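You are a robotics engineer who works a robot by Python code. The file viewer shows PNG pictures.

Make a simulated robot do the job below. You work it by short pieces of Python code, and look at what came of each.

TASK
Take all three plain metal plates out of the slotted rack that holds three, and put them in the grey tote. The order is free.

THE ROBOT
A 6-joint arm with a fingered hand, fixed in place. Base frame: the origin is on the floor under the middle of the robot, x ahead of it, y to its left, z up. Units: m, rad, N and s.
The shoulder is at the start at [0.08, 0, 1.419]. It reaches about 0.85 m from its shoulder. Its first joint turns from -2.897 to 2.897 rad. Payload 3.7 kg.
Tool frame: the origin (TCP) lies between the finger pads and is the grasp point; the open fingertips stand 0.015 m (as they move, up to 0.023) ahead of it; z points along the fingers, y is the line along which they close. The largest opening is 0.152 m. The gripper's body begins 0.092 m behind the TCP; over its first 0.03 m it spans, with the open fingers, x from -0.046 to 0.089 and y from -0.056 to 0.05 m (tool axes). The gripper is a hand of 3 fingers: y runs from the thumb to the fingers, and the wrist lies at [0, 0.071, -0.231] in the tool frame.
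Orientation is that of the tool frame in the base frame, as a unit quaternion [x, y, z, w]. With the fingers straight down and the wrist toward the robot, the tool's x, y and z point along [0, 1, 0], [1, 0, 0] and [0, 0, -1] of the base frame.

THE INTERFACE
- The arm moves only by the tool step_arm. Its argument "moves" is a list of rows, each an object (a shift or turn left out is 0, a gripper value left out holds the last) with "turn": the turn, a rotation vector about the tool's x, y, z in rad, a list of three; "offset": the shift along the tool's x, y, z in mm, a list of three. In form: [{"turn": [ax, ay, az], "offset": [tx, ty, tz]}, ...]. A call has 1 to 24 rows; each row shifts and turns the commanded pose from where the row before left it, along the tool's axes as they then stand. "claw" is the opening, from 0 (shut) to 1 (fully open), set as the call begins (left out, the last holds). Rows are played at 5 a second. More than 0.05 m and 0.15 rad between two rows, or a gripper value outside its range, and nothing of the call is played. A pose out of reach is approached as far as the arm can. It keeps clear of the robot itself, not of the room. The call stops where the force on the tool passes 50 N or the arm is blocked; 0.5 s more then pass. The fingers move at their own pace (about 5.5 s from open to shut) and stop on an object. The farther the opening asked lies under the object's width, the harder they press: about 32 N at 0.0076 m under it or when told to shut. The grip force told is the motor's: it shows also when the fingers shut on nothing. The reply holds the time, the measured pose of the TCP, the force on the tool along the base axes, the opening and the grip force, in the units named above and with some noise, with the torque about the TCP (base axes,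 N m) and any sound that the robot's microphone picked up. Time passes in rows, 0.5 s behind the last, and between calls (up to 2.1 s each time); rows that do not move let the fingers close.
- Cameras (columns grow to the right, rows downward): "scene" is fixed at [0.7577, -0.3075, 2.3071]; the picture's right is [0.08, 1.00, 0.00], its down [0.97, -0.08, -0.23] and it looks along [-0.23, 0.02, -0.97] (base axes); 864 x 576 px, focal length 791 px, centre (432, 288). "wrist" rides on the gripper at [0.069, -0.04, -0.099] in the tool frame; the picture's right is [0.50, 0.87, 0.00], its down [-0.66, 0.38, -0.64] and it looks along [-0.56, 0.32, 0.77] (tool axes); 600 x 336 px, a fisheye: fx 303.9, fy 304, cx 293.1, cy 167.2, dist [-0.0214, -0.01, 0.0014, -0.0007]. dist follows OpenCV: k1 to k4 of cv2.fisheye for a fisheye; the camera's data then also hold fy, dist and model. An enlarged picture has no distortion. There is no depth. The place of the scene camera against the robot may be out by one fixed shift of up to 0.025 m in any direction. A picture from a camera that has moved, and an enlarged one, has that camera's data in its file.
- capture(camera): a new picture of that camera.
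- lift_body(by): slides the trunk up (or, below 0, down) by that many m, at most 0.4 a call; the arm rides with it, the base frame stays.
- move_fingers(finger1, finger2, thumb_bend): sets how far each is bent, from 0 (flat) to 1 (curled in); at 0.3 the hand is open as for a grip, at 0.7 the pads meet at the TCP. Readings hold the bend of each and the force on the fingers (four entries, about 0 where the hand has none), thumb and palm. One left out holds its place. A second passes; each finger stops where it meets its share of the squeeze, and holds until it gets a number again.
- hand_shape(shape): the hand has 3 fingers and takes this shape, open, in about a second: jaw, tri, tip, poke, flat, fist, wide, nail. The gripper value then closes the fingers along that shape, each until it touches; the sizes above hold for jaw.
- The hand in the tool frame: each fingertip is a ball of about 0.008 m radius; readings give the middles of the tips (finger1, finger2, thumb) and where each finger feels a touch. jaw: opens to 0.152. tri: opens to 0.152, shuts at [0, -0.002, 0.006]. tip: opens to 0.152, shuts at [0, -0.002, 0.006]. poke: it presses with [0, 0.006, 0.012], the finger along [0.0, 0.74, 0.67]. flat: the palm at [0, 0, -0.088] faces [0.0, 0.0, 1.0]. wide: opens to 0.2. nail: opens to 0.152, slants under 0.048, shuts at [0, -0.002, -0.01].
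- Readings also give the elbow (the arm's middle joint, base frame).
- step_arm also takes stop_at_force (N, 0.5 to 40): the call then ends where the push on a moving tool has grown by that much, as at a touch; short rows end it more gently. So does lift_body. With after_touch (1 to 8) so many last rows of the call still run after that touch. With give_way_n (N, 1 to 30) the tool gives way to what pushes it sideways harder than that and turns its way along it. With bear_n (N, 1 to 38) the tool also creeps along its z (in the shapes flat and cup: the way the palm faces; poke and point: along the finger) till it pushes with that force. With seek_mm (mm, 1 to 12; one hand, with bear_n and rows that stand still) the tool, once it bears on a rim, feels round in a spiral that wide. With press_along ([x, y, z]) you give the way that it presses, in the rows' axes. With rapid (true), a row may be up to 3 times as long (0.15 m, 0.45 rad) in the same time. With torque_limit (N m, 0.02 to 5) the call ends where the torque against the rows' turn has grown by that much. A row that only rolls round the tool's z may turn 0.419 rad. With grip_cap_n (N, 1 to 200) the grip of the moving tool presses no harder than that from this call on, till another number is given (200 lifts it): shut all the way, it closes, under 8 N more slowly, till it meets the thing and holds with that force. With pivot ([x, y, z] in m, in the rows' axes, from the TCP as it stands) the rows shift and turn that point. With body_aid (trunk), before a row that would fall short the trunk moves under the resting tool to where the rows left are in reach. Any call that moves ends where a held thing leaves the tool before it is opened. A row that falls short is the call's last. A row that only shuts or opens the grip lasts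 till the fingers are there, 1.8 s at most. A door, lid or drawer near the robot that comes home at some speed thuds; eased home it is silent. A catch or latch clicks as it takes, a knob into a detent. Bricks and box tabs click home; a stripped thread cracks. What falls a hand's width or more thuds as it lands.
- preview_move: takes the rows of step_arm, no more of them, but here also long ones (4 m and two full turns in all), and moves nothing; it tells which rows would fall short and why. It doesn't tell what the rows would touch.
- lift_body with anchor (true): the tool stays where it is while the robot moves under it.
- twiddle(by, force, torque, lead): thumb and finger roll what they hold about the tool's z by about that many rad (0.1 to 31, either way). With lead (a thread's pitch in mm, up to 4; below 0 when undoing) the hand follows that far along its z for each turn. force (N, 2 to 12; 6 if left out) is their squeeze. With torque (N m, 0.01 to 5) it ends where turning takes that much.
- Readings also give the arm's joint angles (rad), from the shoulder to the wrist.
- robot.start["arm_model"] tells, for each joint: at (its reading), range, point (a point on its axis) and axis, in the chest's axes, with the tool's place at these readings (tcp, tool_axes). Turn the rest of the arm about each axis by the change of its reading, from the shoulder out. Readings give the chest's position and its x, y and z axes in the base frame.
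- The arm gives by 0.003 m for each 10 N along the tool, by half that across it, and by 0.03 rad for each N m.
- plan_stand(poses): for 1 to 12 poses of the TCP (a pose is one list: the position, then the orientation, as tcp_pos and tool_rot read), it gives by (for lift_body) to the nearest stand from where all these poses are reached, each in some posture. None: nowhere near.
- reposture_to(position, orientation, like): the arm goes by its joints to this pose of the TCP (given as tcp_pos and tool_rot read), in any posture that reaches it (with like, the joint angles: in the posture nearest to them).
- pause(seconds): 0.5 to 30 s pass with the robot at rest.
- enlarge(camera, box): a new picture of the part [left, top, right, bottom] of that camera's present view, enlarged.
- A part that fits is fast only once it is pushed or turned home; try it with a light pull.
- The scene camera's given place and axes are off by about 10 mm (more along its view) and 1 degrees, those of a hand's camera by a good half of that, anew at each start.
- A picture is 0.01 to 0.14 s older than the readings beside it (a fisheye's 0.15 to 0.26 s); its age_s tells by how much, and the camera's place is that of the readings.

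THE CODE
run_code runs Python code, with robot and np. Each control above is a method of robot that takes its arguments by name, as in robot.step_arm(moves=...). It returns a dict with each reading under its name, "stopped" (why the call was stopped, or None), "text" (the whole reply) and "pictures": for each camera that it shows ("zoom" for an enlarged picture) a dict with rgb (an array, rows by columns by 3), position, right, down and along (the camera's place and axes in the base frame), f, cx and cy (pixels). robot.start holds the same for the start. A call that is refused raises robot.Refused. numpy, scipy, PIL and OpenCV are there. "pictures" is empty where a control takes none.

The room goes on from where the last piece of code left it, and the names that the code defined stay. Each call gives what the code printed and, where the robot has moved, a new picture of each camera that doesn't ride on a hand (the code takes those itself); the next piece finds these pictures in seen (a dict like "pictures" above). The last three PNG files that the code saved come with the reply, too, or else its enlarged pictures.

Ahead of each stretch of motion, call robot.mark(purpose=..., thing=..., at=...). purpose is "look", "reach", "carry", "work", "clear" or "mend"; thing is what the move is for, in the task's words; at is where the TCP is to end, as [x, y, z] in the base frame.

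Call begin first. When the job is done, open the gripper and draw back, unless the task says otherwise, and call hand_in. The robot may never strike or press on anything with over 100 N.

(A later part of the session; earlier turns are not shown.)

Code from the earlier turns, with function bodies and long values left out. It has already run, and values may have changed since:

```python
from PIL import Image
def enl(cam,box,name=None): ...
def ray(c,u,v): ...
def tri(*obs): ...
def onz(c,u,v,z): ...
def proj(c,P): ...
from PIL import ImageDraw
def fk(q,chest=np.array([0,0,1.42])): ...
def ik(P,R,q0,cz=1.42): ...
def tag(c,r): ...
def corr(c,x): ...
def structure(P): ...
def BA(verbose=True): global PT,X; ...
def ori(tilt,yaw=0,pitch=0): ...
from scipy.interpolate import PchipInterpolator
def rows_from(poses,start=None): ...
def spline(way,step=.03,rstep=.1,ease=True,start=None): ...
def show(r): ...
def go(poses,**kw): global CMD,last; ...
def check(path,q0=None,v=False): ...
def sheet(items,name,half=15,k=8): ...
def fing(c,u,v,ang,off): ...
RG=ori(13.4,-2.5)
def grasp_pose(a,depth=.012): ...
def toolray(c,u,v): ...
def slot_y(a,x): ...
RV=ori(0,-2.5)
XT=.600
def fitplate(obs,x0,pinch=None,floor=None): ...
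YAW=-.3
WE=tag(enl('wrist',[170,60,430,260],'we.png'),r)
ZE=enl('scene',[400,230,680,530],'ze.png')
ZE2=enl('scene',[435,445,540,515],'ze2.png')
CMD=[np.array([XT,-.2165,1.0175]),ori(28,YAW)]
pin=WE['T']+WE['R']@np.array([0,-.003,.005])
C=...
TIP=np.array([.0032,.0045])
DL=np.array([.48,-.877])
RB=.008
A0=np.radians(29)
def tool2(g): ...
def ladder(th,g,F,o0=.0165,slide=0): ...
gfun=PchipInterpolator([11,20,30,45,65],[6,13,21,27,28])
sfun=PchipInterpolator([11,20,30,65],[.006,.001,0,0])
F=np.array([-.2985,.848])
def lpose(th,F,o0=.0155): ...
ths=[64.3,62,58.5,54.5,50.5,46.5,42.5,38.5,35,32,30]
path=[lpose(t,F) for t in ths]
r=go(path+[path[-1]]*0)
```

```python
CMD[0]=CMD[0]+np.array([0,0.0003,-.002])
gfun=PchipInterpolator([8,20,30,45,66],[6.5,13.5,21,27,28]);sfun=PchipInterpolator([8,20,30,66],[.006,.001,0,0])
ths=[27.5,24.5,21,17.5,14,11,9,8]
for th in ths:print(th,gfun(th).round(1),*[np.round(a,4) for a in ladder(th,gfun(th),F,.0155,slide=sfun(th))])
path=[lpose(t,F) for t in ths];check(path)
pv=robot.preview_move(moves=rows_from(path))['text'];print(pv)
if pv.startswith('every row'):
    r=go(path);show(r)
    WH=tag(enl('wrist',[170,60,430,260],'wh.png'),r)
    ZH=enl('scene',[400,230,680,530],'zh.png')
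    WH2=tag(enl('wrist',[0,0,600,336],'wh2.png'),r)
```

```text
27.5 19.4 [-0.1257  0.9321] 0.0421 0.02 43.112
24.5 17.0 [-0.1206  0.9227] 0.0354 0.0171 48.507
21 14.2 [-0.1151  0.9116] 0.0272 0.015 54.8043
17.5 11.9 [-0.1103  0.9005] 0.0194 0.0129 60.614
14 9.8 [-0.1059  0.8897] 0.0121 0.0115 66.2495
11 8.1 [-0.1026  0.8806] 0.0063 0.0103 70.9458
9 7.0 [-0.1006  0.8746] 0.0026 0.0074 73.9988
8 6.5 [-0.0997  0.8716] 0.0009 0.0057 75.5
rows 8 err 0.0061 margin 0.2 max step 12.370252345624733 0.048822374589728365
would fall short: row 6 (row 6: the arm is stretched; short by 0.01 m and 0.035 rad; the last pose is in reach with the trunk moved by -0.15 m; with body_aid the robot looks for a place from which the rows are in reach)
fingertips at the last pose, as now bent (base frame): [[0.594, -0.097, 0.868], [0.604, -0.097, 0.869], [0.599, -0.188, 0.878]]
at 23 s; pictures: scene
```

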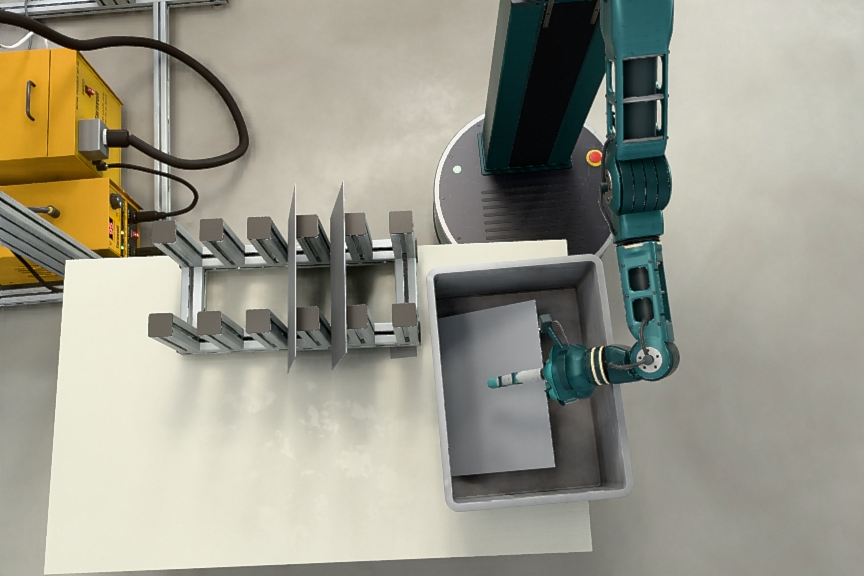

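```python
gfun=PchipInterpolator([9,20,30,45,66],[6,13.2,21,27,28]);sfun=PchipInterpolator([9,20,30,66],[.006,.001,0,0])
for PM in (5,7,9):
    pfun=PchipInterpolator([9,30,66],[PM,0,0])
    def lpose(th,F,o0=.0155):
        g=float(gfun(th));tcp=ladder(th,g,F,o0,float(sfun(th)))[0];return np.array([XT,tcp[0],tcp[1]]),ori(g,YAW,float(np.interp(th,[9,30],[PM,0])))
    ths=[27.5,24.5,21,17.5,14,11,9]
    path=[lpose(t,F) for t in ths];check(path,v=True)
    print(robot.preview_move(moves=rows_from(path))['text'])
for th in ths:print(th,gfun(th).round(1),*[np.round(a,4) for a in ladder(th,gfun(th),F,.0155,slide=sfun(th))])
```

```text
[ 0.6    -0.1257  0.9321] [-0.0331  0.7843  0.      0.6263 -1.0378 -1.5141 -1.4068] 0.0
[ 0.6    -0.1206  0.9227] [-0.0268  0.7701  0.      0.6415 -0.9974 -1.4933 -1.4052] 0.0
[ 0.6    -0.1151  0.9116] [-0.0173  0.7553  0.      0.6536 -0.9496 -1.4655 -1.4022] 0.0
[ 0.6    -0.1102  0.9005] [-0.009   0.7444  0.      0.6518 -0.9101 -1.4341 -1.391 ] 0.0
[ 0.6    -0.1057  0.8898] [-0.0007  0.7352  0.      0.6451 -0.8739 -1.4007 -1.3784] 0.0
[ 0.6    -0.1022  0.8809] [ 0.0068  0.7287  0.      0.6352 -0.8454 -1.3701 -1.3666] 0.0
[ 0.6    -0.1002  0.8751] [ 0.012   0.7254  0.      0.626  -0.828  -1.3484 -1.358 ] 0.0
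rows 7 err 0.0 margin 0.493 max step 12.384476516033173 0.05330377876497854
every row is in reach
fingertips at the last pose, as now bent (base frame): [[0.595, -0.098, 0.871], [0.604, -0.098, 0.873], [0.599, -0.188, 0.881]]
[ 0.6    -0.1257  0.9321] [-0.0331  0.7774  0.      0.6403 -1.038  -1.5147 -1.4102] 0.0
[ 0.6    -0.1206  0.9227] [-0.0269  0.7558  0.      0.6704 -0.9976 -1.4944 -1.4114] 0.0
[ 0.6    -0.1151  0.9116] [-0.0174  0.733   0.      0.698  -0.9496 -1.4671 -1.4103] 0.0
[ 0.6    -0.1102  0.9005] [-0.0091  0.7141  0.      0.7114 -0.9098 -1.4364 -1.4006] 0.0
[ 0.6    -0.1057  0.8898] [-0.0006  0.6969  0.      0.7196 -0.873  -1.4039 -1.3888] 0.0
[ 0.6    -0.1022  0.8809] [ 0.007   0.6834  0.      0.7226 -0.844  -1.3742 -1.3775] 0.0
[ 0.6    -0.1002  0.8751] [ 0.0123  0.6753  0.      0.7222 -0.8261 -1.3533 -1.3693] 0.0
rows 7 err 0.0 margin 0.492 max step 12.384476516033175 0.05517541665882511
every row is in reach
fingertips at the last pose, as now bent (base frame): [[0.595, -0.098, 0.871], [0.605, -0.098, 0.873], [0.599, -0.188, 0.881]]
[ 0.6    -0.1257  0.9321] [-0.0332  0.7708  0.      0.6538 -1.0381 -1.515  -1.4134] 0.0
[ 0.6    -0.1206  0.9227] [-0.027   0.7423  0.      0.6973 -0.9978 -1.4948 -1.4167] 0.0
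[ 0.6    -0.1151  0.9116] [-0.0174  0.7124  0.      0.738  -0.9498 -1.4672 -1.4164] 0.0
[ 0.6    -0.1102  0.9005] [-0.009   0.6868  0.      0.7636 -0.9098 -1.436  -1.4067] 0.0
[ 0.6    -0.1057  0.8898] [-0.0005  0.6632  0.      0.7828 -0.8729 -1.4027 -1.3941] 0.0
[ 0.6    -0.1022  0.8809] [ 0.0072  0.6445  0.      0.7946 -0.8438 -1.3722 -1.3816] 0.0
[ 0.6    -0.1002  0.8751] [ 0.0126  0.6328  0.      0.7998 -0.8258 -1.3506 -1.3724] 0.0
rows 7 err 0.0 margin 0.492 max step 12.384476516033173 0.05757636928583294
every row is in reach
fingertips at the last pose, as now bent (base frame): [[0.595, -0.098, 0.871], [0.605, -0.098, 0.873], [0.599, -0.188, 0.881]]
27.5 19.4 [-0.1257  0.9321] 0.0421 0.0201 43.1446
24.5 16.9 [-0.1206  0.9227] 0.0353 0.0174 48.6147
21 13.9 [-0.1151  0.9116] 0.0269 0.0155 55.0529
17.5 11.4 [-0.1102  0.9005] 0.0189 0.0139 61.0521
14 9.1 [-0.1057  0.8898] 0.0113 0.0131 66.8972
11 7.2 [-0.1022  0.8809] 0.0053 0.0126 71.7962
9 6.0 [-0.1002  0.8751] 0.0016 0.01 75.0
at 23 s; pictures: scene
```

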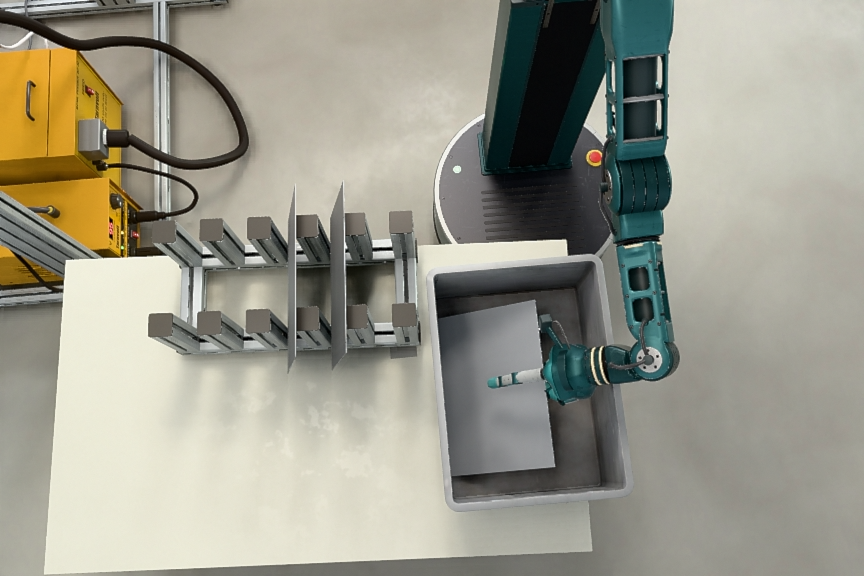

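```python
PM=4.5
path=[lpose(t,F) for t in ths];check(path)
r=go(path);show(r)
WH=tag(enl('wrist',[170,60,430,260],'wh.png'),r)
ZH=enl('scene',[400,230,680,530],'zh.png')
WH2=tag(enl('wrist',[0,0,600,336],'wh2.png'),r)
```

```text
rows 7 err 0.0 margin 0.493 max step 12.384476516033175 0.05292550484451709
time: 25.2
tcp_pos: [0.5981, -0.1097, 0.8983]
tool_rot: [0.002, 0.995, -0.101, 0.021]
contact_force: [0.3, 2.0, -3.0]
wrist_torque: [0.02, 0.01, 0.02]
width: 0.0751
grasp_force: 0.0
shape: fingers
bend: [0.71, 0.72, 0.31]
finger forces: [0.1, 0.0, 0.0, 0.0, 0.1, 0.0]
fingertips: [[0.0061, 0.0029, 0.0049], [-0.005, 0.0035, 0.0042], [0.0002, -0.0885, 0.0046]]
joint angles: [-0.014, 0.747, 0.0, 0.641, -0.913, -1.44, -1.384]
elbow: [0.337, 0.0042, 1.1929]
joints allow a turn about the tool's z of: [0.175, -1.222]
trunk travel left (down, up): [-0.78, 0.06]
chest position: [0.0022, -0.0001, 1.4193]
chest axes: [[1.0, 0.0, -0.0007], [0.0, 1.0, -0.0002], [0.0007, 0.0002, 1.0]]
stopped in row 5: the held thing left the tool; the commanded pose is now the measured one
at 25 s; pictures: scene, wh.png, zh.png, wh2.png
```

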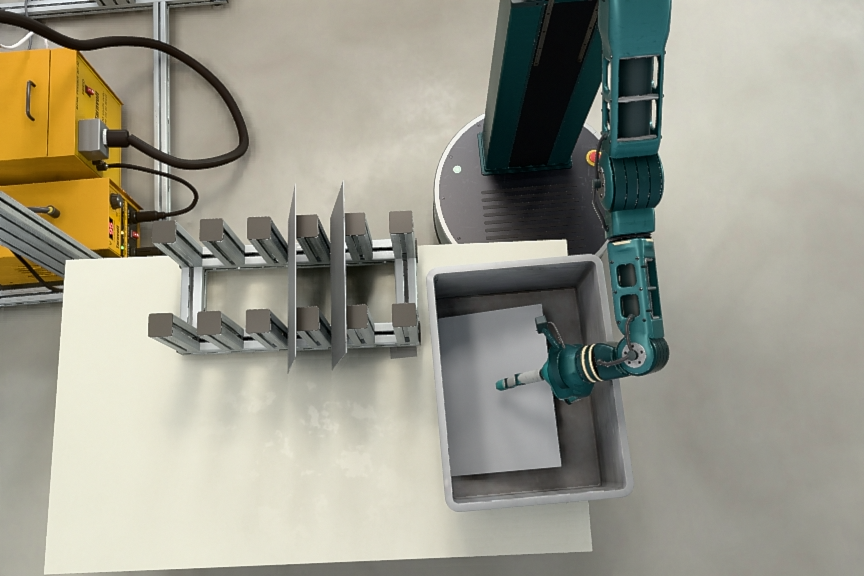

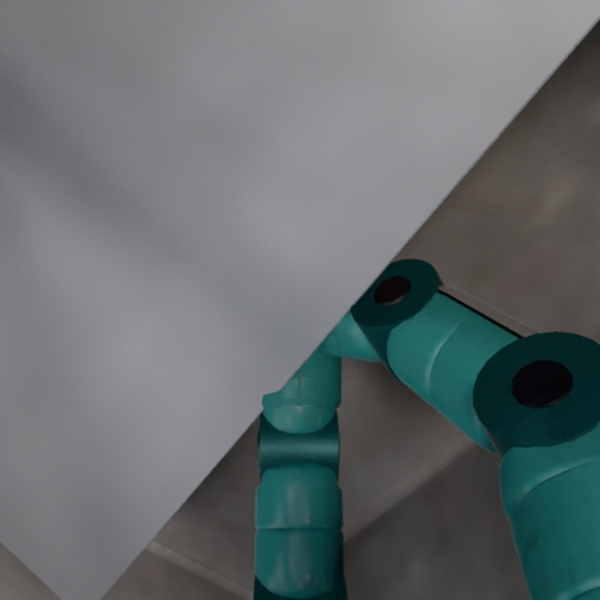

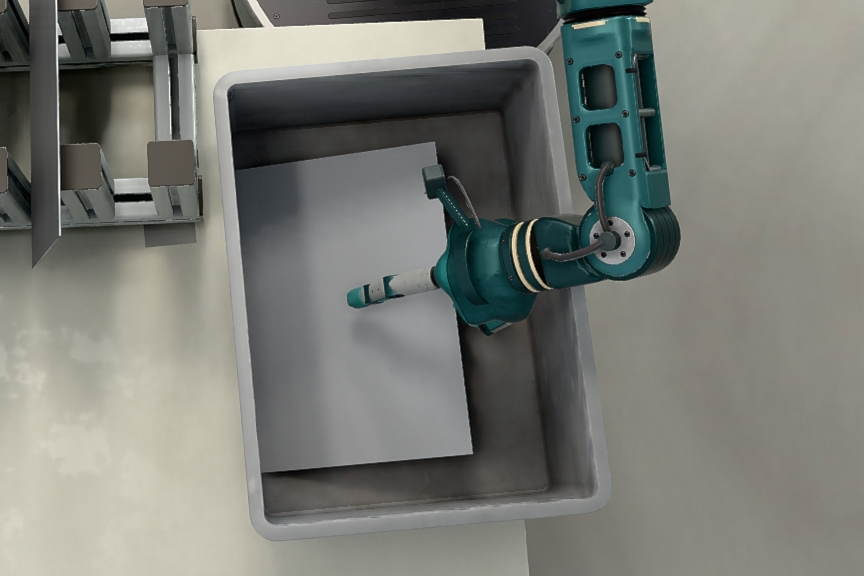

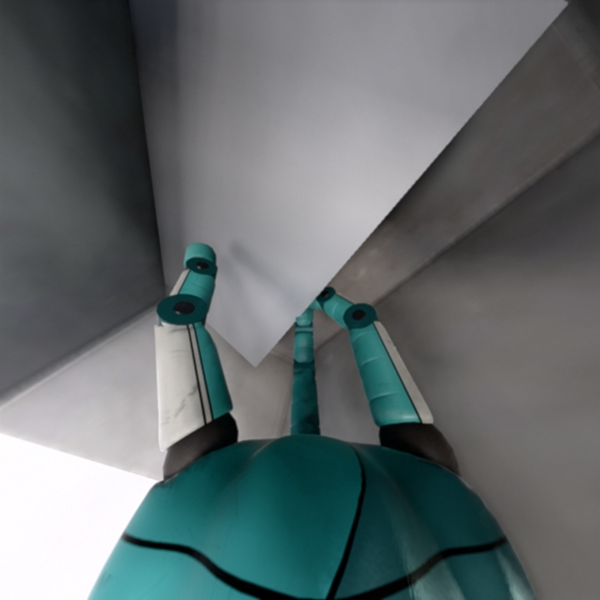

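```python
path=[lpose(t,F) for t in (14.5,11.5,9.3)];check(path)
r=go(path);show(r)
WI=tag(enl('wrist',[170,60,430,260],'wi.png'),r)
ZI=enl('scene',[400,230,680,530],'zi.png')
WI2=tag(enl('wrist',[0,0,600,336],'wi2.png'),r)
```

```text
rows 3 err 0.0 margin 0.565 max step 9.617257337877513 0.0407534353599397
time: 26.1
tcp_pos: [0.5986, -0.099, 0.8758]
tool_rot: [0.0, 0.998, -0.054, 0.041]
contact_force: [-0.5, 2.0, -2.8]
wrist_torque: [-0.01, -0.02, 0.02]
width: 0.0751
grasp_force: 0.1
shape: fingers
bend: [0.71, 0.72, 0.31]
finger forces: [0.0, 0.1, 0.0, 0.0, 0.1, 0.0]
fingertips: [[0.0061, 0.0029, 0.0049], [-0.005, 0.0035, 0.0042], [0.0002, -0.0885, 0.0046]]
joint angles: [0.01, 0.728, 0.0, 0.632, -0.829, -1.36, -1.363]
elbow: [0.3332, -0.0013, 1.188]
joints allow a turn about the tool's z of: [0.175, -1.222]
trunk travel left (down, up): [-0.78, 0.06]
chest position: [0.0019, 0.0, 1.4193]
chest axes: [[1.0, 0.0001, -0.0005], [-0.0001, 1.0, -0.0003], [0.0005, 0.0003, 1.0]]
at 26 s; pictures: scene, wi.png, zi.png, wi2.png
```

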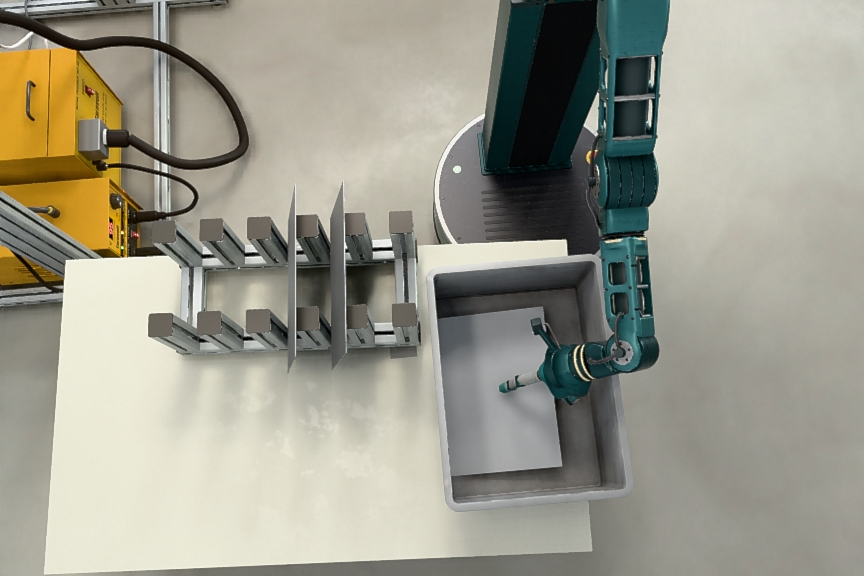

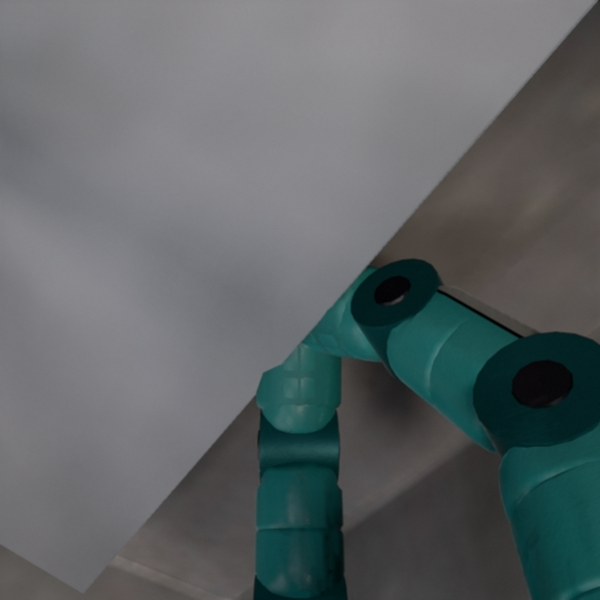

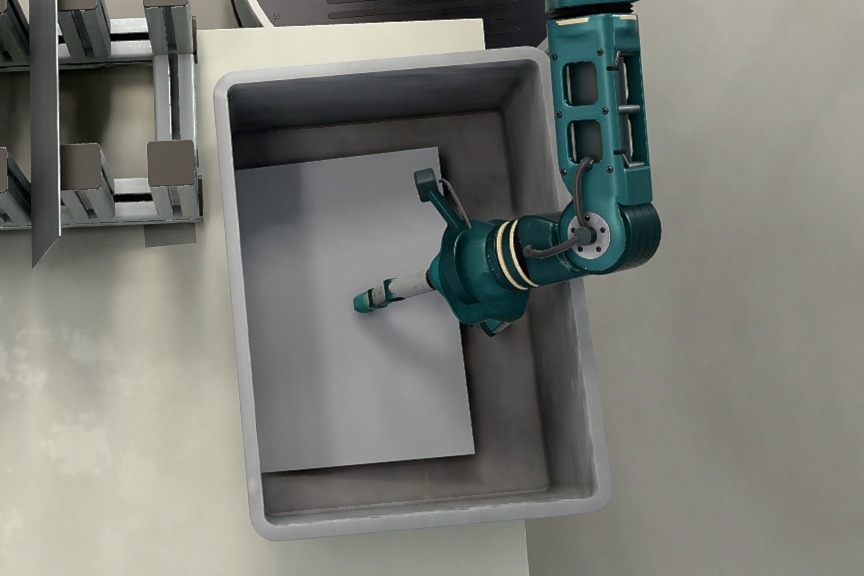

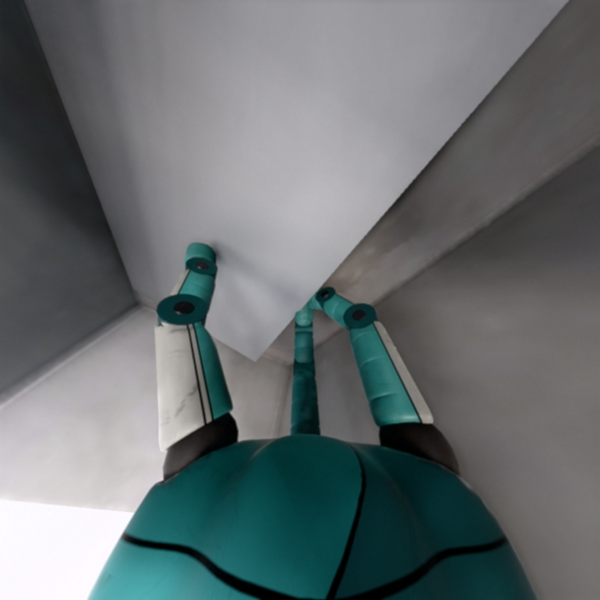

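```python
robot.mark(purpose='clear',thing='first metal plate',at=[float(a) for a in CMD[0]])
r=robot.move_fingers(finger1=0.56,finger2=0.56);last=r;show(r)
ZJ=enl('scene',[400,230,680,530],'zj.png')
WJ2=tag(enl('wrist',[0,0,600,336],'wj2.png'),r)
ZJ1=enl('scene',[240,160,480,400],'zj1.png')
```

```text
time: 27.4
tcp_pos: [0.6004, -0.1, 0.8782]
tool_rot: [0.002, 0.998, -0.053, 0.043]
contact_force: [-0.8, 0.3, -0.6]
mean force: [0.04, 1.04, -0.95]
wrist_torque: [-0.01, -0.02, -0.01]
width: 0.0943
grasp_force: 0.1
shape: fingers
bend: [0.56, 0.56, 0.31]
finger forces: [0.0, 0.1, 0.0, 0.0, 0.0, 0.1]
fingertips: [[0.0302, 0.0178, 0.0055], [-0.0301, 0.017, 0.0064], [0.0002, -0.0885, 0.0046]]
joint angles: [0.01, 0.726, 0.0, 0.637, -0.829, -1.361, -1.367]
elbow: [0.3332, -0.0014, 1.1885]
trunk travel left (down, up): [-0.78, 0.06]
chest position: [-0.0002, 0.0012, 1.4194]
chest axes: [[1.0, -0.0002, -0.0001], [0.0002, 1.0, -0.0002], [0.0001, 0.0002, 1.0]]
at 27 s; pictures: scene, zj.png, wj2.png, zj1.png
```

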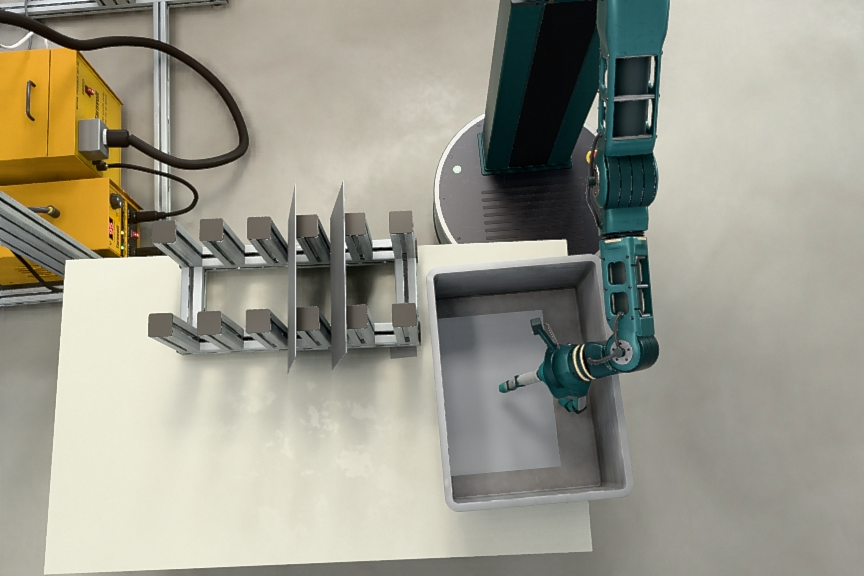

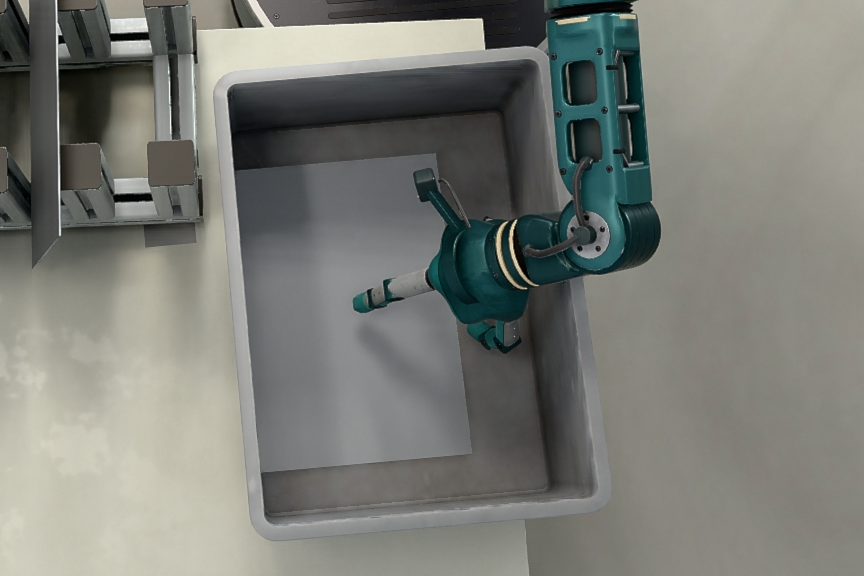

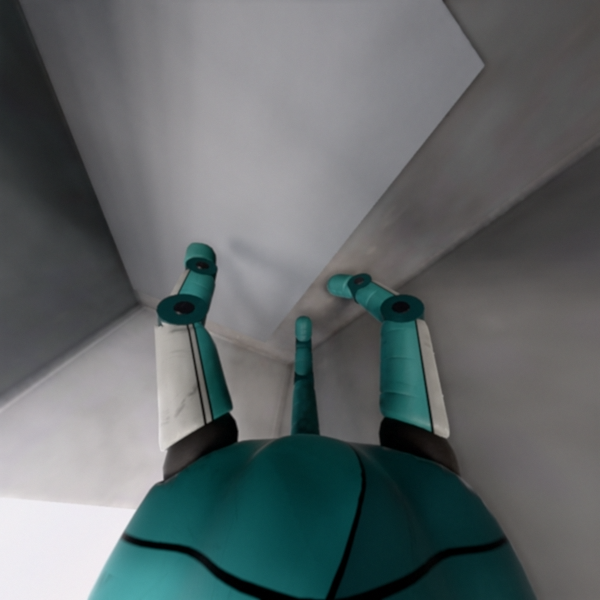

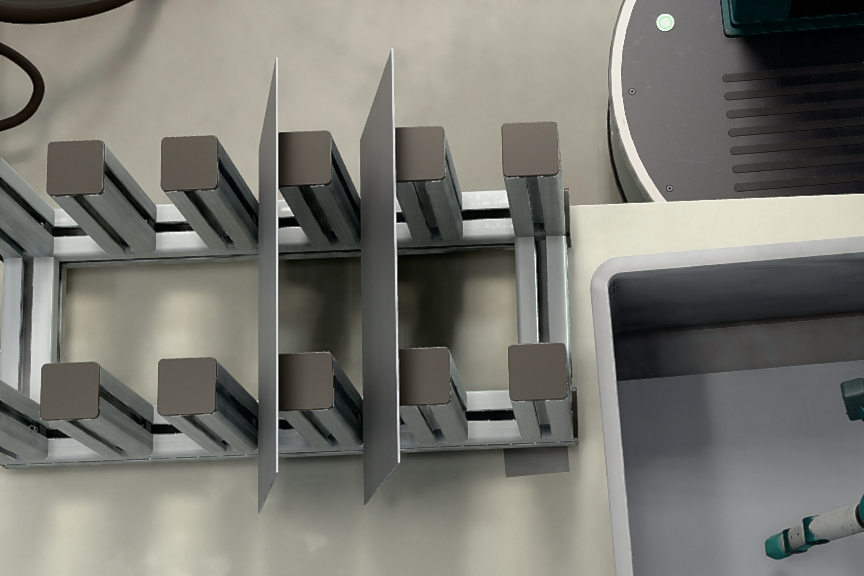

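```python
CMD[0]=CMD[0]+np.array([0,0.0005,.0015])
gB=grasp_pose('B',.013);preB=gB-RG[:,2]*.05;print(gB,preB)
path=spline([([.59,-.13,.96],ori(8,-.5,3)),([.55,-.2,1.07],ori(11,-1.5,1)),([.47,-.315,1.125],RG),(preB+np.array([.012,.03,.015]),RG),(preB,RG)],step=.037);check(path)
pv=robot.preview_move(moves=rows_from(path))['text'];print(pv)
if pv.startswith('every row'):
    robot.mark(purpose='reach',thing='second metal plate',at=[float(a) for a in gB])
    r=go(path,claw=.35);show(r)
    WK=tag(enl('wrist',[0,0,600,336]),r)
    im=Image.fromarray(WK['rgb']).resize((1200,1200),Image.LANCZOS);d=ImageDraw.Draw(im)
    for k in ('Btn','Btf','Bbn','Bbf','Ctn','Ctf'):
        u,v=2*proj(corr(WK,X),PT[k]);d.ellipse([u-3,v-3,u+3,v+3],outline='red')
    im.crop((200,0,1100,800)).save('wk.png')
```

```text
[ 0.3979 -0.4408  1.0672] [ 0.3984 -0.4292  1.1159]
rows 16 err 0.0 margin 0.196 max step 38.419582248643096 0.018944152053933395
every row is in reach
fingertips at the last pose, as now bent (base frame): [[0.369, -0.412, 1.106], [0.429, -0.415, 1.106], [0.395, -0.516, 1.132]]
time: 31.2
tcp_pos: [0.3965, -0.427, 1.1159]
tool_rot: [0.022, 0.993, -0.116, -0.002]
contact_force: [0.7, 0.8, 0.0]
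wrist_torque: [-0.02, 0.01, 0.01]
width: 0.0542
grasp_force: 0.0
shape: jaw
bend: [0.56, 0.56, 0.55]
finger forces: [0.0, 0.1, 0.1, 0.1, 0.1, 0.0]
fingertips: [[0.03, 0.0169, 0.0061], [-0.0301, 0.017, 0.0064], [-0.0001, -0.0343, 0.0064]]
joint angles: [0.761, 0.639, 0.0, 1.705, -0.649, -1.609, -2.569]
elbow: [0.2479, -0.1589, 1.1658]
joints allow a turn about the tool's z of: [0.873, -0.349]
trunk travel left (down, up): [-0.78, 0.06]
chest position: [-0.0002, 0.0009, 1.4194]
chest axes: [[1.0, 0.0, -0.0001], [0.0, 1.0, 0.0001], [0.0001, -0.0001, 1.0]]
at 31 s; pictures: scene, wk.png
```

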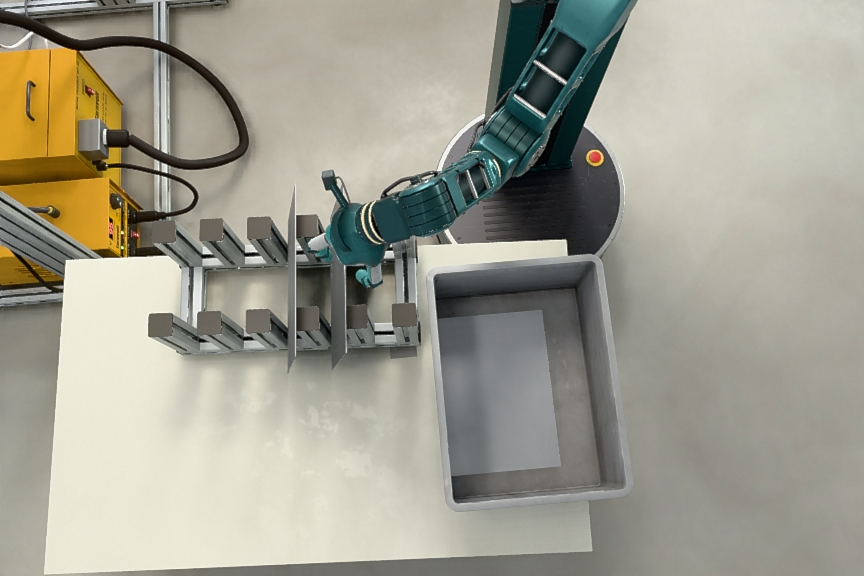

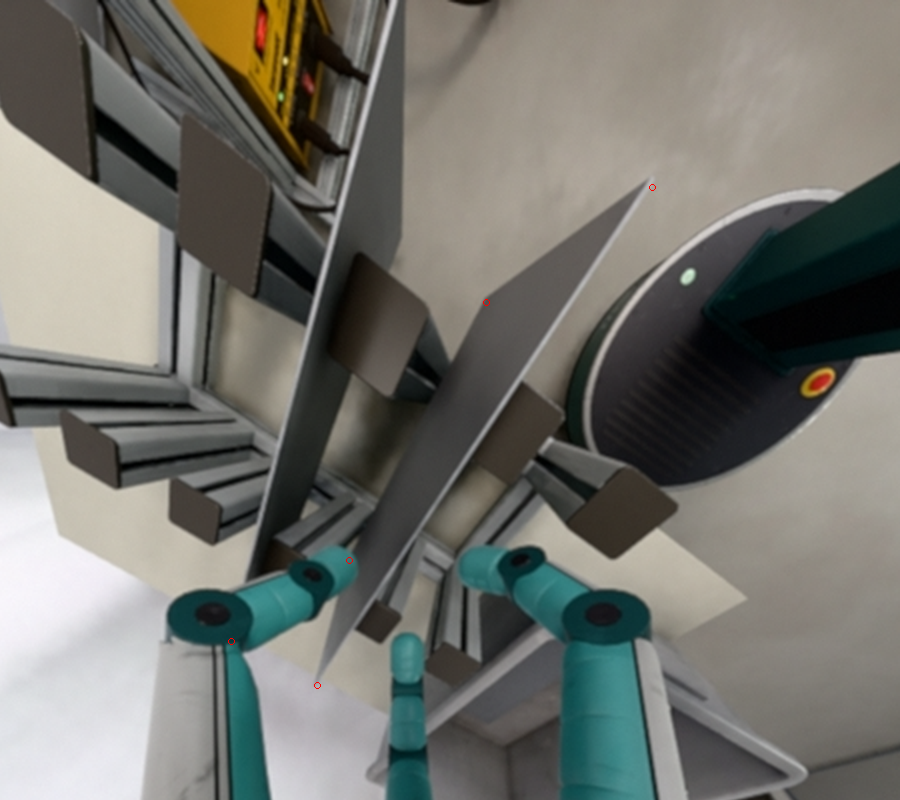

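```python
CMD[0]=CMD[0]+np.array([-.001,0.001,0])
def brief(r): print({k:r.get(k) for k in('time','tcp_pos','contact_force','mean force','wrist_torque','width','grasp_force','touch','stopped')},[l for l in r['text'].split('\n') if 'sound' in l or 'heard' in l])
def pick(a,name):
    g=grasp_pose(a,.013)
    path=spline([(g,RG)],step=.02);r=go(path);brief(r)
    assert not r['stopped'] and np.linalg.norm(r['contact_force'])<4
    r=robot.step_arm(moves=[{'offset':[0,0,0]}]*2,claw=0.0);brief(r)
    assert r['grasp_force']>25 and .001<r['width']<.005
    up=np.array([g[0]+.005,slot_y(a,g[0]+.005)+.003,1.115])
    path=spline([(g+np.array([0,-.002,.012]),ori(11.8,-2.5)),(up,RV)],step=.014,rstep=.06)
    robot.mark(purpose='carry',thing=name,at=[XT,-.1,.878])
    r=go(path);brief(r);return r
r=pick('B','second metal plate')
WL=tag(enl('wrist',[170,60,430,260],'wl.png'),r)
ZL=enl('scene',[280,170,440,380],'zl.png')
def carry_path(a):
    ys=slot_y(a,.49)
    way=[([.44,slot_y(a,.44)+.003,1.195],RV),([.49,ys+.005,1.25],RV),([.57,(ys-.265)/2-.01,1.267],ori(2,-1.5)),([XT,-.265,1.25],ori(6,YAW)),([XT,-.225,1.18],ori(12,YAW)),([XT,-.2145,1.09],ori(21.5,YAW)),([XT,-.2145,1.03],ori(28,YAW))]
    for st in np.arange(.028,.045,.001):
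        path=spline(way,step=st)
        if len(path)<=24:return path
path=carry_path('B');check(path)
for P,R in path: print(P+R@np.array([0,-.003,.188]))
```

```text
{'time': 32.6, 'tcp_pos': [0.3989, -0.4421, 1.0662], 'contact_force': [-0.2, -0.2, -0.2], 'mean force': None, 'wrist_torque': [-0.02, 0.0, 0.0], 'width': 0.0542, 'grasp_force': 0.2, 'touch': None, 'stopped': None} []
{'time': 36.2, 'tcp_pos': [0.3981, -0.4414, 1.0652], 'contact_force': [-0.3, -2.0, -1.4], 'mean force': [-0.18, 0.05, 0.03], 'wrist_torque': [0.06, -0.03, -0.02], 'width': 0.0021, 'grasp_force': 32.1, 'touch': [None, None, [-0.0007, -0.0042, 0.0054]], 'stopped': None} []
{'time': 38.6, 'tcp_pos': [0.4032, -0.4664, 1.1141], 'contact_force': [-1.0, 0.6, -6.6], 'mean force': None, 'wrist_torque': [0.03, 0.0, -0.01], 'width': 0.0021, 'grasp_force': 31.9, 'touch': [None, None, [0.0001, -0.004, 0.0056]], 'stopped': None} []
rows 24 err 0.0 margin 0.128 max step 33.603353132130096 0.05469664501537943
[ 0.4058 -0.4685  0.9369]
[ 0.4129 -0.469   0.9561]
[ 0.4252 -0.4696  0.9821]
[ 0.4394 -0.4699  1.0063]
[ 0.4569 -0.47    1.0315]
[ 0.4774 -0.47    1.054 ]
[ 0.4973 -0.4689  1.0646]
[ 0.5186 -0.4561  1.0707]
[ 0.54   -0.4339  1.0754]
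[ 0.5585 -0.4081  1.0783]
[ 0.5715 -0.3844  1.0792]
[ 0.5819 -0.3589  1.0778]
[ 0.591  -0.3312  1.0745]
[ 0.5975 -0.3059  1.0695]
[ 0.5999 -0.2873  1.0632]
[ 0.5999 -0.2751  1.0463]
[ 0.5998 -0.2677  1.0185]
[ 0.5998 -0.2676  0.9915]
[ 0.5997 -0.2718  0.9661]
[ 0.5997 -0.2782  0.9403]
[ 0.5996 -0.2866  0.9151]
[ 0.5996 -0.2958  0.8906]
[ 0.5995 -0.3022  0.8737]
[ 0.5995 -0.3054  0.8654]
at 39 s; pictures: scene, wl.png, zl.png
```

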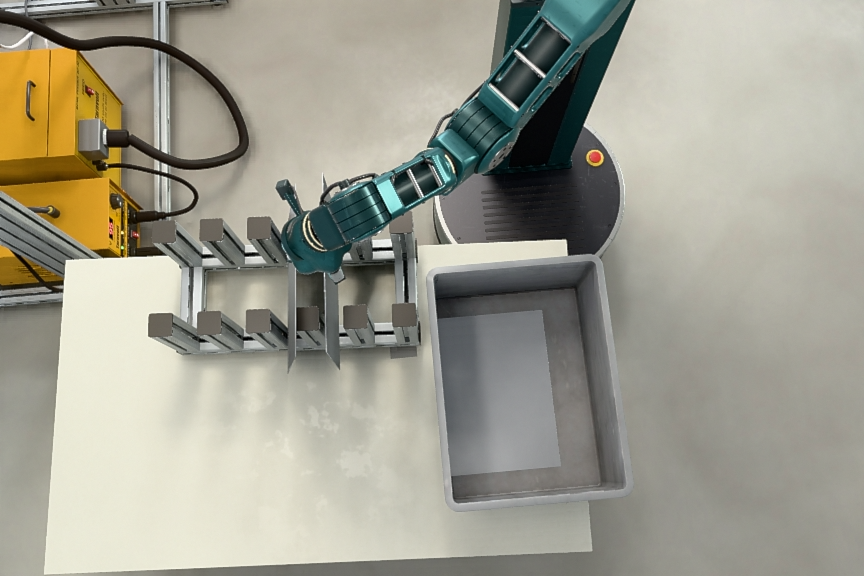

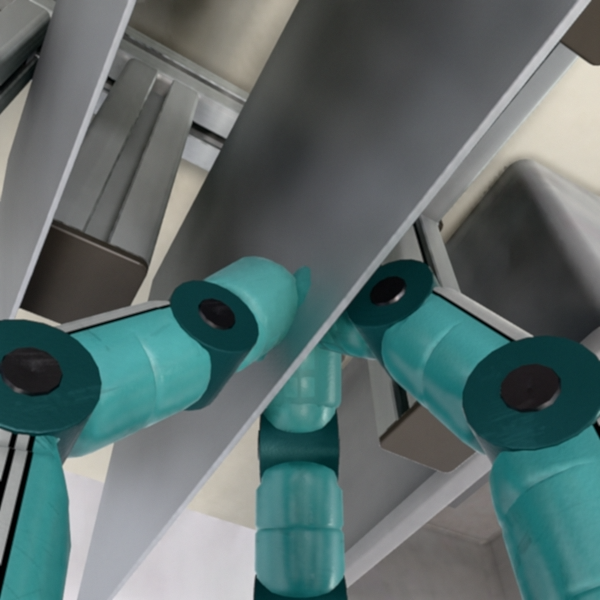

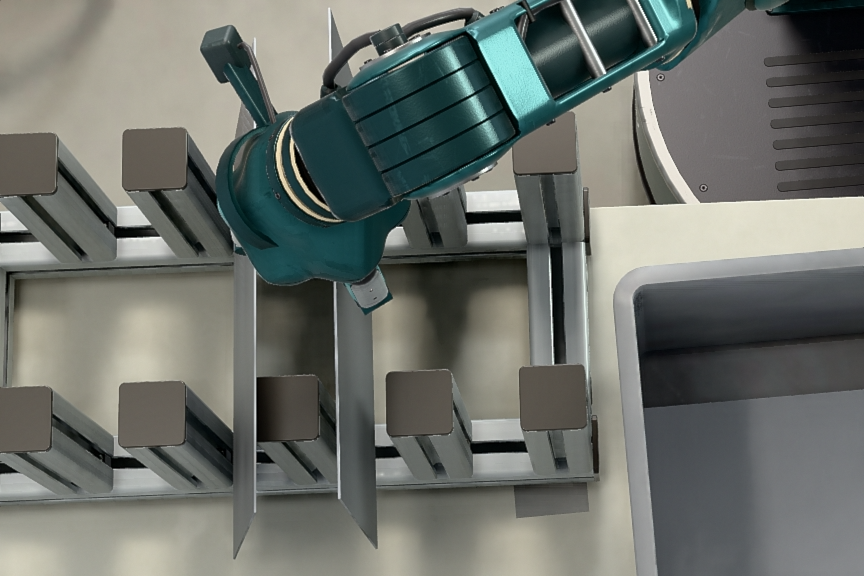

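```python
YS=-.212
def carry_path(a):
    ys=slot_y(a,.49)
    way=[([.44,slot_y(a,.44)+.003,1.195],RV),([.49,ys+.005,1.25],RV),([.57,(ys-.265)/2-.01,1.267],ori(2,-1.5)),([XT,-.265,1.25],ori(6,YAW)),([XT,-.223,1.18],ori(12,YAW)),([XT,YS,1.09],ori(21.5,YAW)),([XT,YS,1.03],ori(28,YAW))]
    for st in np.arange(.028,.045,.001):
        path=spline(way,step=st)
        if len(path)<=24:return path
path=carry_path('B')
pv=robot.preview_move(moves=rows_from(path))['text'];print(pv)
def touch():
    global CMD
    path=[(np.array([XT,YS,1.03-.003*i]),ori(28,YAW)) for i in range(1,7)]
    r=go(path,stop_at_force=2.5);brief(r)
    if r['stopped']: CMD=[np.array([XT,YS,r['tcp_pos'][2]]),ori(28,YAW)]
    return r
if pv.startswith('every row'):
    r=go(path);brief(r)
    if not r['stopped'] and r['contact_force'][2]<-4.5: r=touch()
    WM=tag(enl('wrist',[170,60,430,260],'wm.png'),r)
    ZM=enl('scene',[400,230,680,530],'zm.png')
    ZM2=enl('scene',[435,445,540,515],'zm2.png')
```

```text
every row is in reach
fingertips at the last pose, as now bent (base frame): [[0.596, -0.213, 1.023], [0.606, -0.212, 1.024], [0.601, -0.223, 1.03]]
{'time': 44.4, 'tcp_pos': [0.602, -0.2137, 1.0282], 'contact_force': [-0.5, 0.3, -7.1], 'mean force': None, 'wrist_torque': [0.25, -0.02, -0.02], 'width': 0.0021, 'grasp_force': 31.8, 'touch': [None, None, [-0.0007, -0.0049, 0.0039]], 'stopped': None} []
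{'time': 46.1, 'tcp_pos': [0.6015, -0.2127, 1.0182], 'contact_force': [-0.5, 0.1, -6.2], 'mean force': None, 'wrist_torque': [0.23, -0.02, 0.03], 'width': 0.0021, 'grasp_force': 31.7, 'touch': [None, None, [-0.0001, -0.0037, 0.0046]], 'stopped': "stopped in row 6: the force on the tool changed by as much as was asked; the commanded pose now lies on the row's line, as far along as the tool got"} []
at 46 s; pictures: scene, wm.png, zm.png, zm2.png
```

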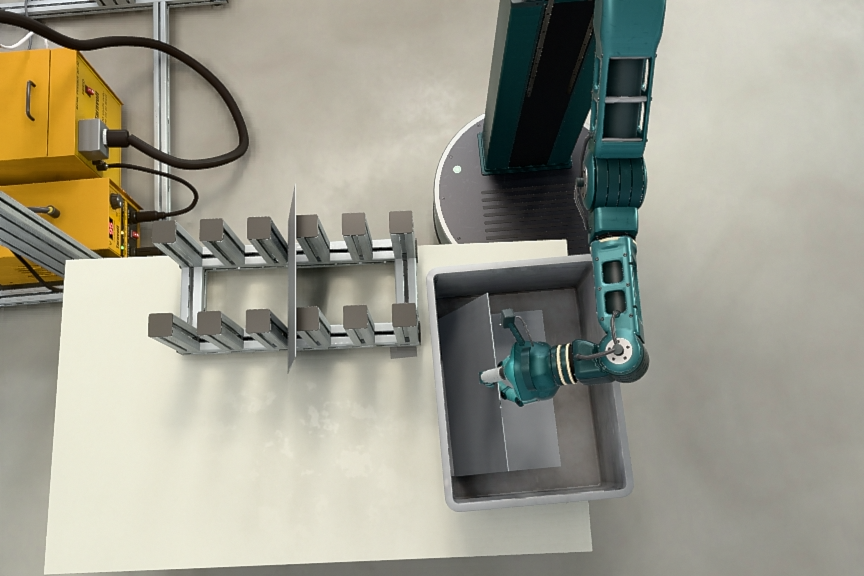

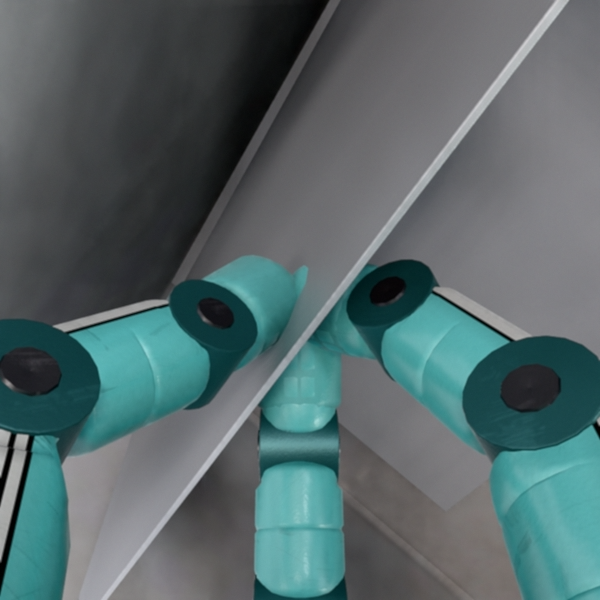

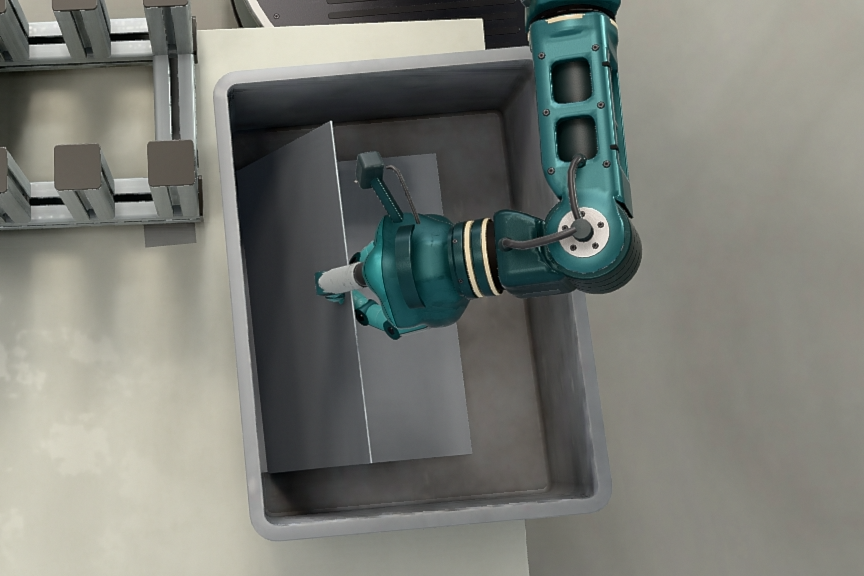

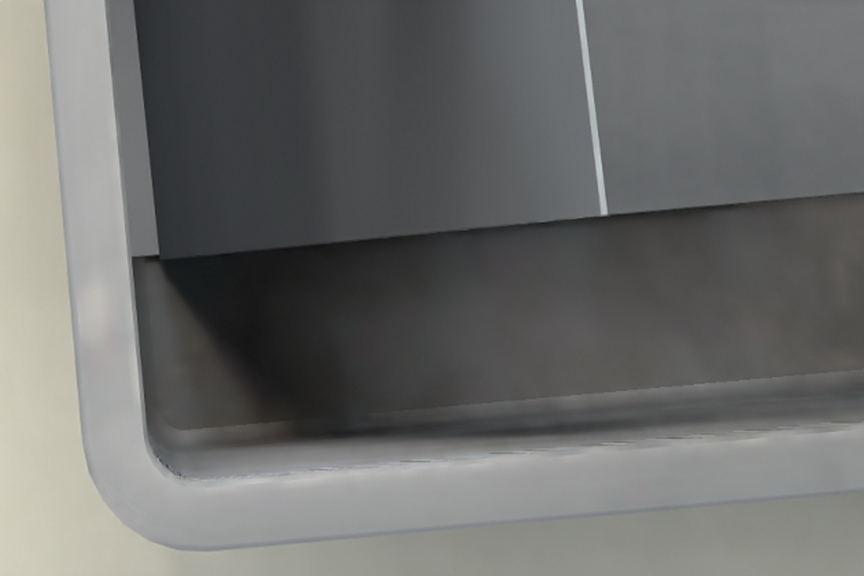

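```python
print(r['fingertips'])
cm=corr(ZM,X);cm2=corr(ZM2,X)
print('plate1 edge',onz(cm,471,454,.8495),onz(cm,436,153,.8495), onz(corr(WM,X),447,511,.8495),onz(corr(WJ2,X),485,65,.8495))
print('foot2',onz(cm2,160,259,.85),onz(corr(WM,X),340,0,.85),onz(corr(WM,X),190,272,.85))
print('foot1',onz(corr(WM,X),328,0,.85),onz(corr(WM,X),175,275,.85))
pin=WM['T']+WM['R']@np.array([0,-.004,.005])
C=fitplate([('tn',ZM,331,121),('tf',ZM2,603,215),('bf',ZM2,160,259),('t',WM,563,0),('t',WM,320,315),('t',WM,104,598),('b',WM,340,0),('b',WM,190,272)],[.6,-.21,1.03,-.4,0,0],pinch=pin)
print({k:WM['R'].T@(v-WM['T']) for k,v in C.items()})
```

```text
[[0.0052, 0.0029, 0.0066], [-0.0058, 0.0027, 0.0047], [0.0007, -0.0092, 0.0052]]
plate1 edge [ 0.7443 -0.0961  0.8495] [ 0.454  -0.0949  0.8495] [ 0.7467 -0.0966  0.8495] [ 0.4534 -0.0974  0.8495]
foot2 [ 0.7456 -0.2883  0.85  ] [ 0.5736 -0.2938  0.85  ] [ 0.7329 -0.2911  0.85  ]
foot1 [ 0.5764 -0.2983  0.85  ] [ 0.7413 -0.2979  0.85  ]
rms mm 0.6228576876184679 theta 65.86943575061545
{'tn': array([ 0.4556, -0.212 ,  1.0346]), 'tf': array([ 0.7436, -0.2078,  1.0357]), 'bn': array([ 0.4575, -0.2937,  0.8521]), 'bf': array([ 0.7454, -0.2896,  0.8532])}
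{'tn': array([ 0.146 , -0.0077, -0.0141]), 'tf': array([-0.142 , -0.0032, -0.0185]), 'bn': array([0.1431, 0.0054, 0.1855]), 'bf': array([-0.1448,  0.0099,  0.1811])}
at 46 s; pictures: none, as the robot has not moved
```

```python
r=go([(CMD[0]+np.array([0,0,-.0012]),ori(29.2,YAW)),(CMD[0]+np.array([0,0,-.0027]),ori(30.5,YAW))]);brief(r)
r=robot.move_fingers(thumb_bend=0.3);last=r;brief(r);print(r['fingertips'],CMD[0])
WN=tag(enl('wrist',[170,60,430,260],'wn.png'),r)
ZN2=enl('scene',[435,445,540,515],'zn2.png')
```

```text
{'time': 46.8, 'tcp_pos': [0.6023, -0.2127, 1.017], 'contact_force': [-0.5, -0.8, -6.1], 'mean force': None, 'wrist_torque': [0.27, -0.01, -0.05], 'width': 0.0022, 'grasp_force': 32.2, 'touch': [None, None, [0.0007, -0.005, 0.0045]], 'stopped': None} []
{'time': 48.1, 'tcp_pos': [0.6012, -0.2126, 1.0181], 'contact_force': [0.3, 2.4, 0.4], 'mean force': [0.38, 1.0, -1.9], 'wrist_torque': [0.0, -0.01, -0.01], 'width': 0.0654, 'grasp_force': 0.2, 'touch': None, 'stopped': None} []
[[0.0036, 0.0014, 0.006], [-0.0052, 0.0038, 0.0045], [0.0005, -0.0788, 0.0082]] [ 0.6    -0.212   1.0155]
at 48 s; pictures: scene, wn.png, zn2.png
```

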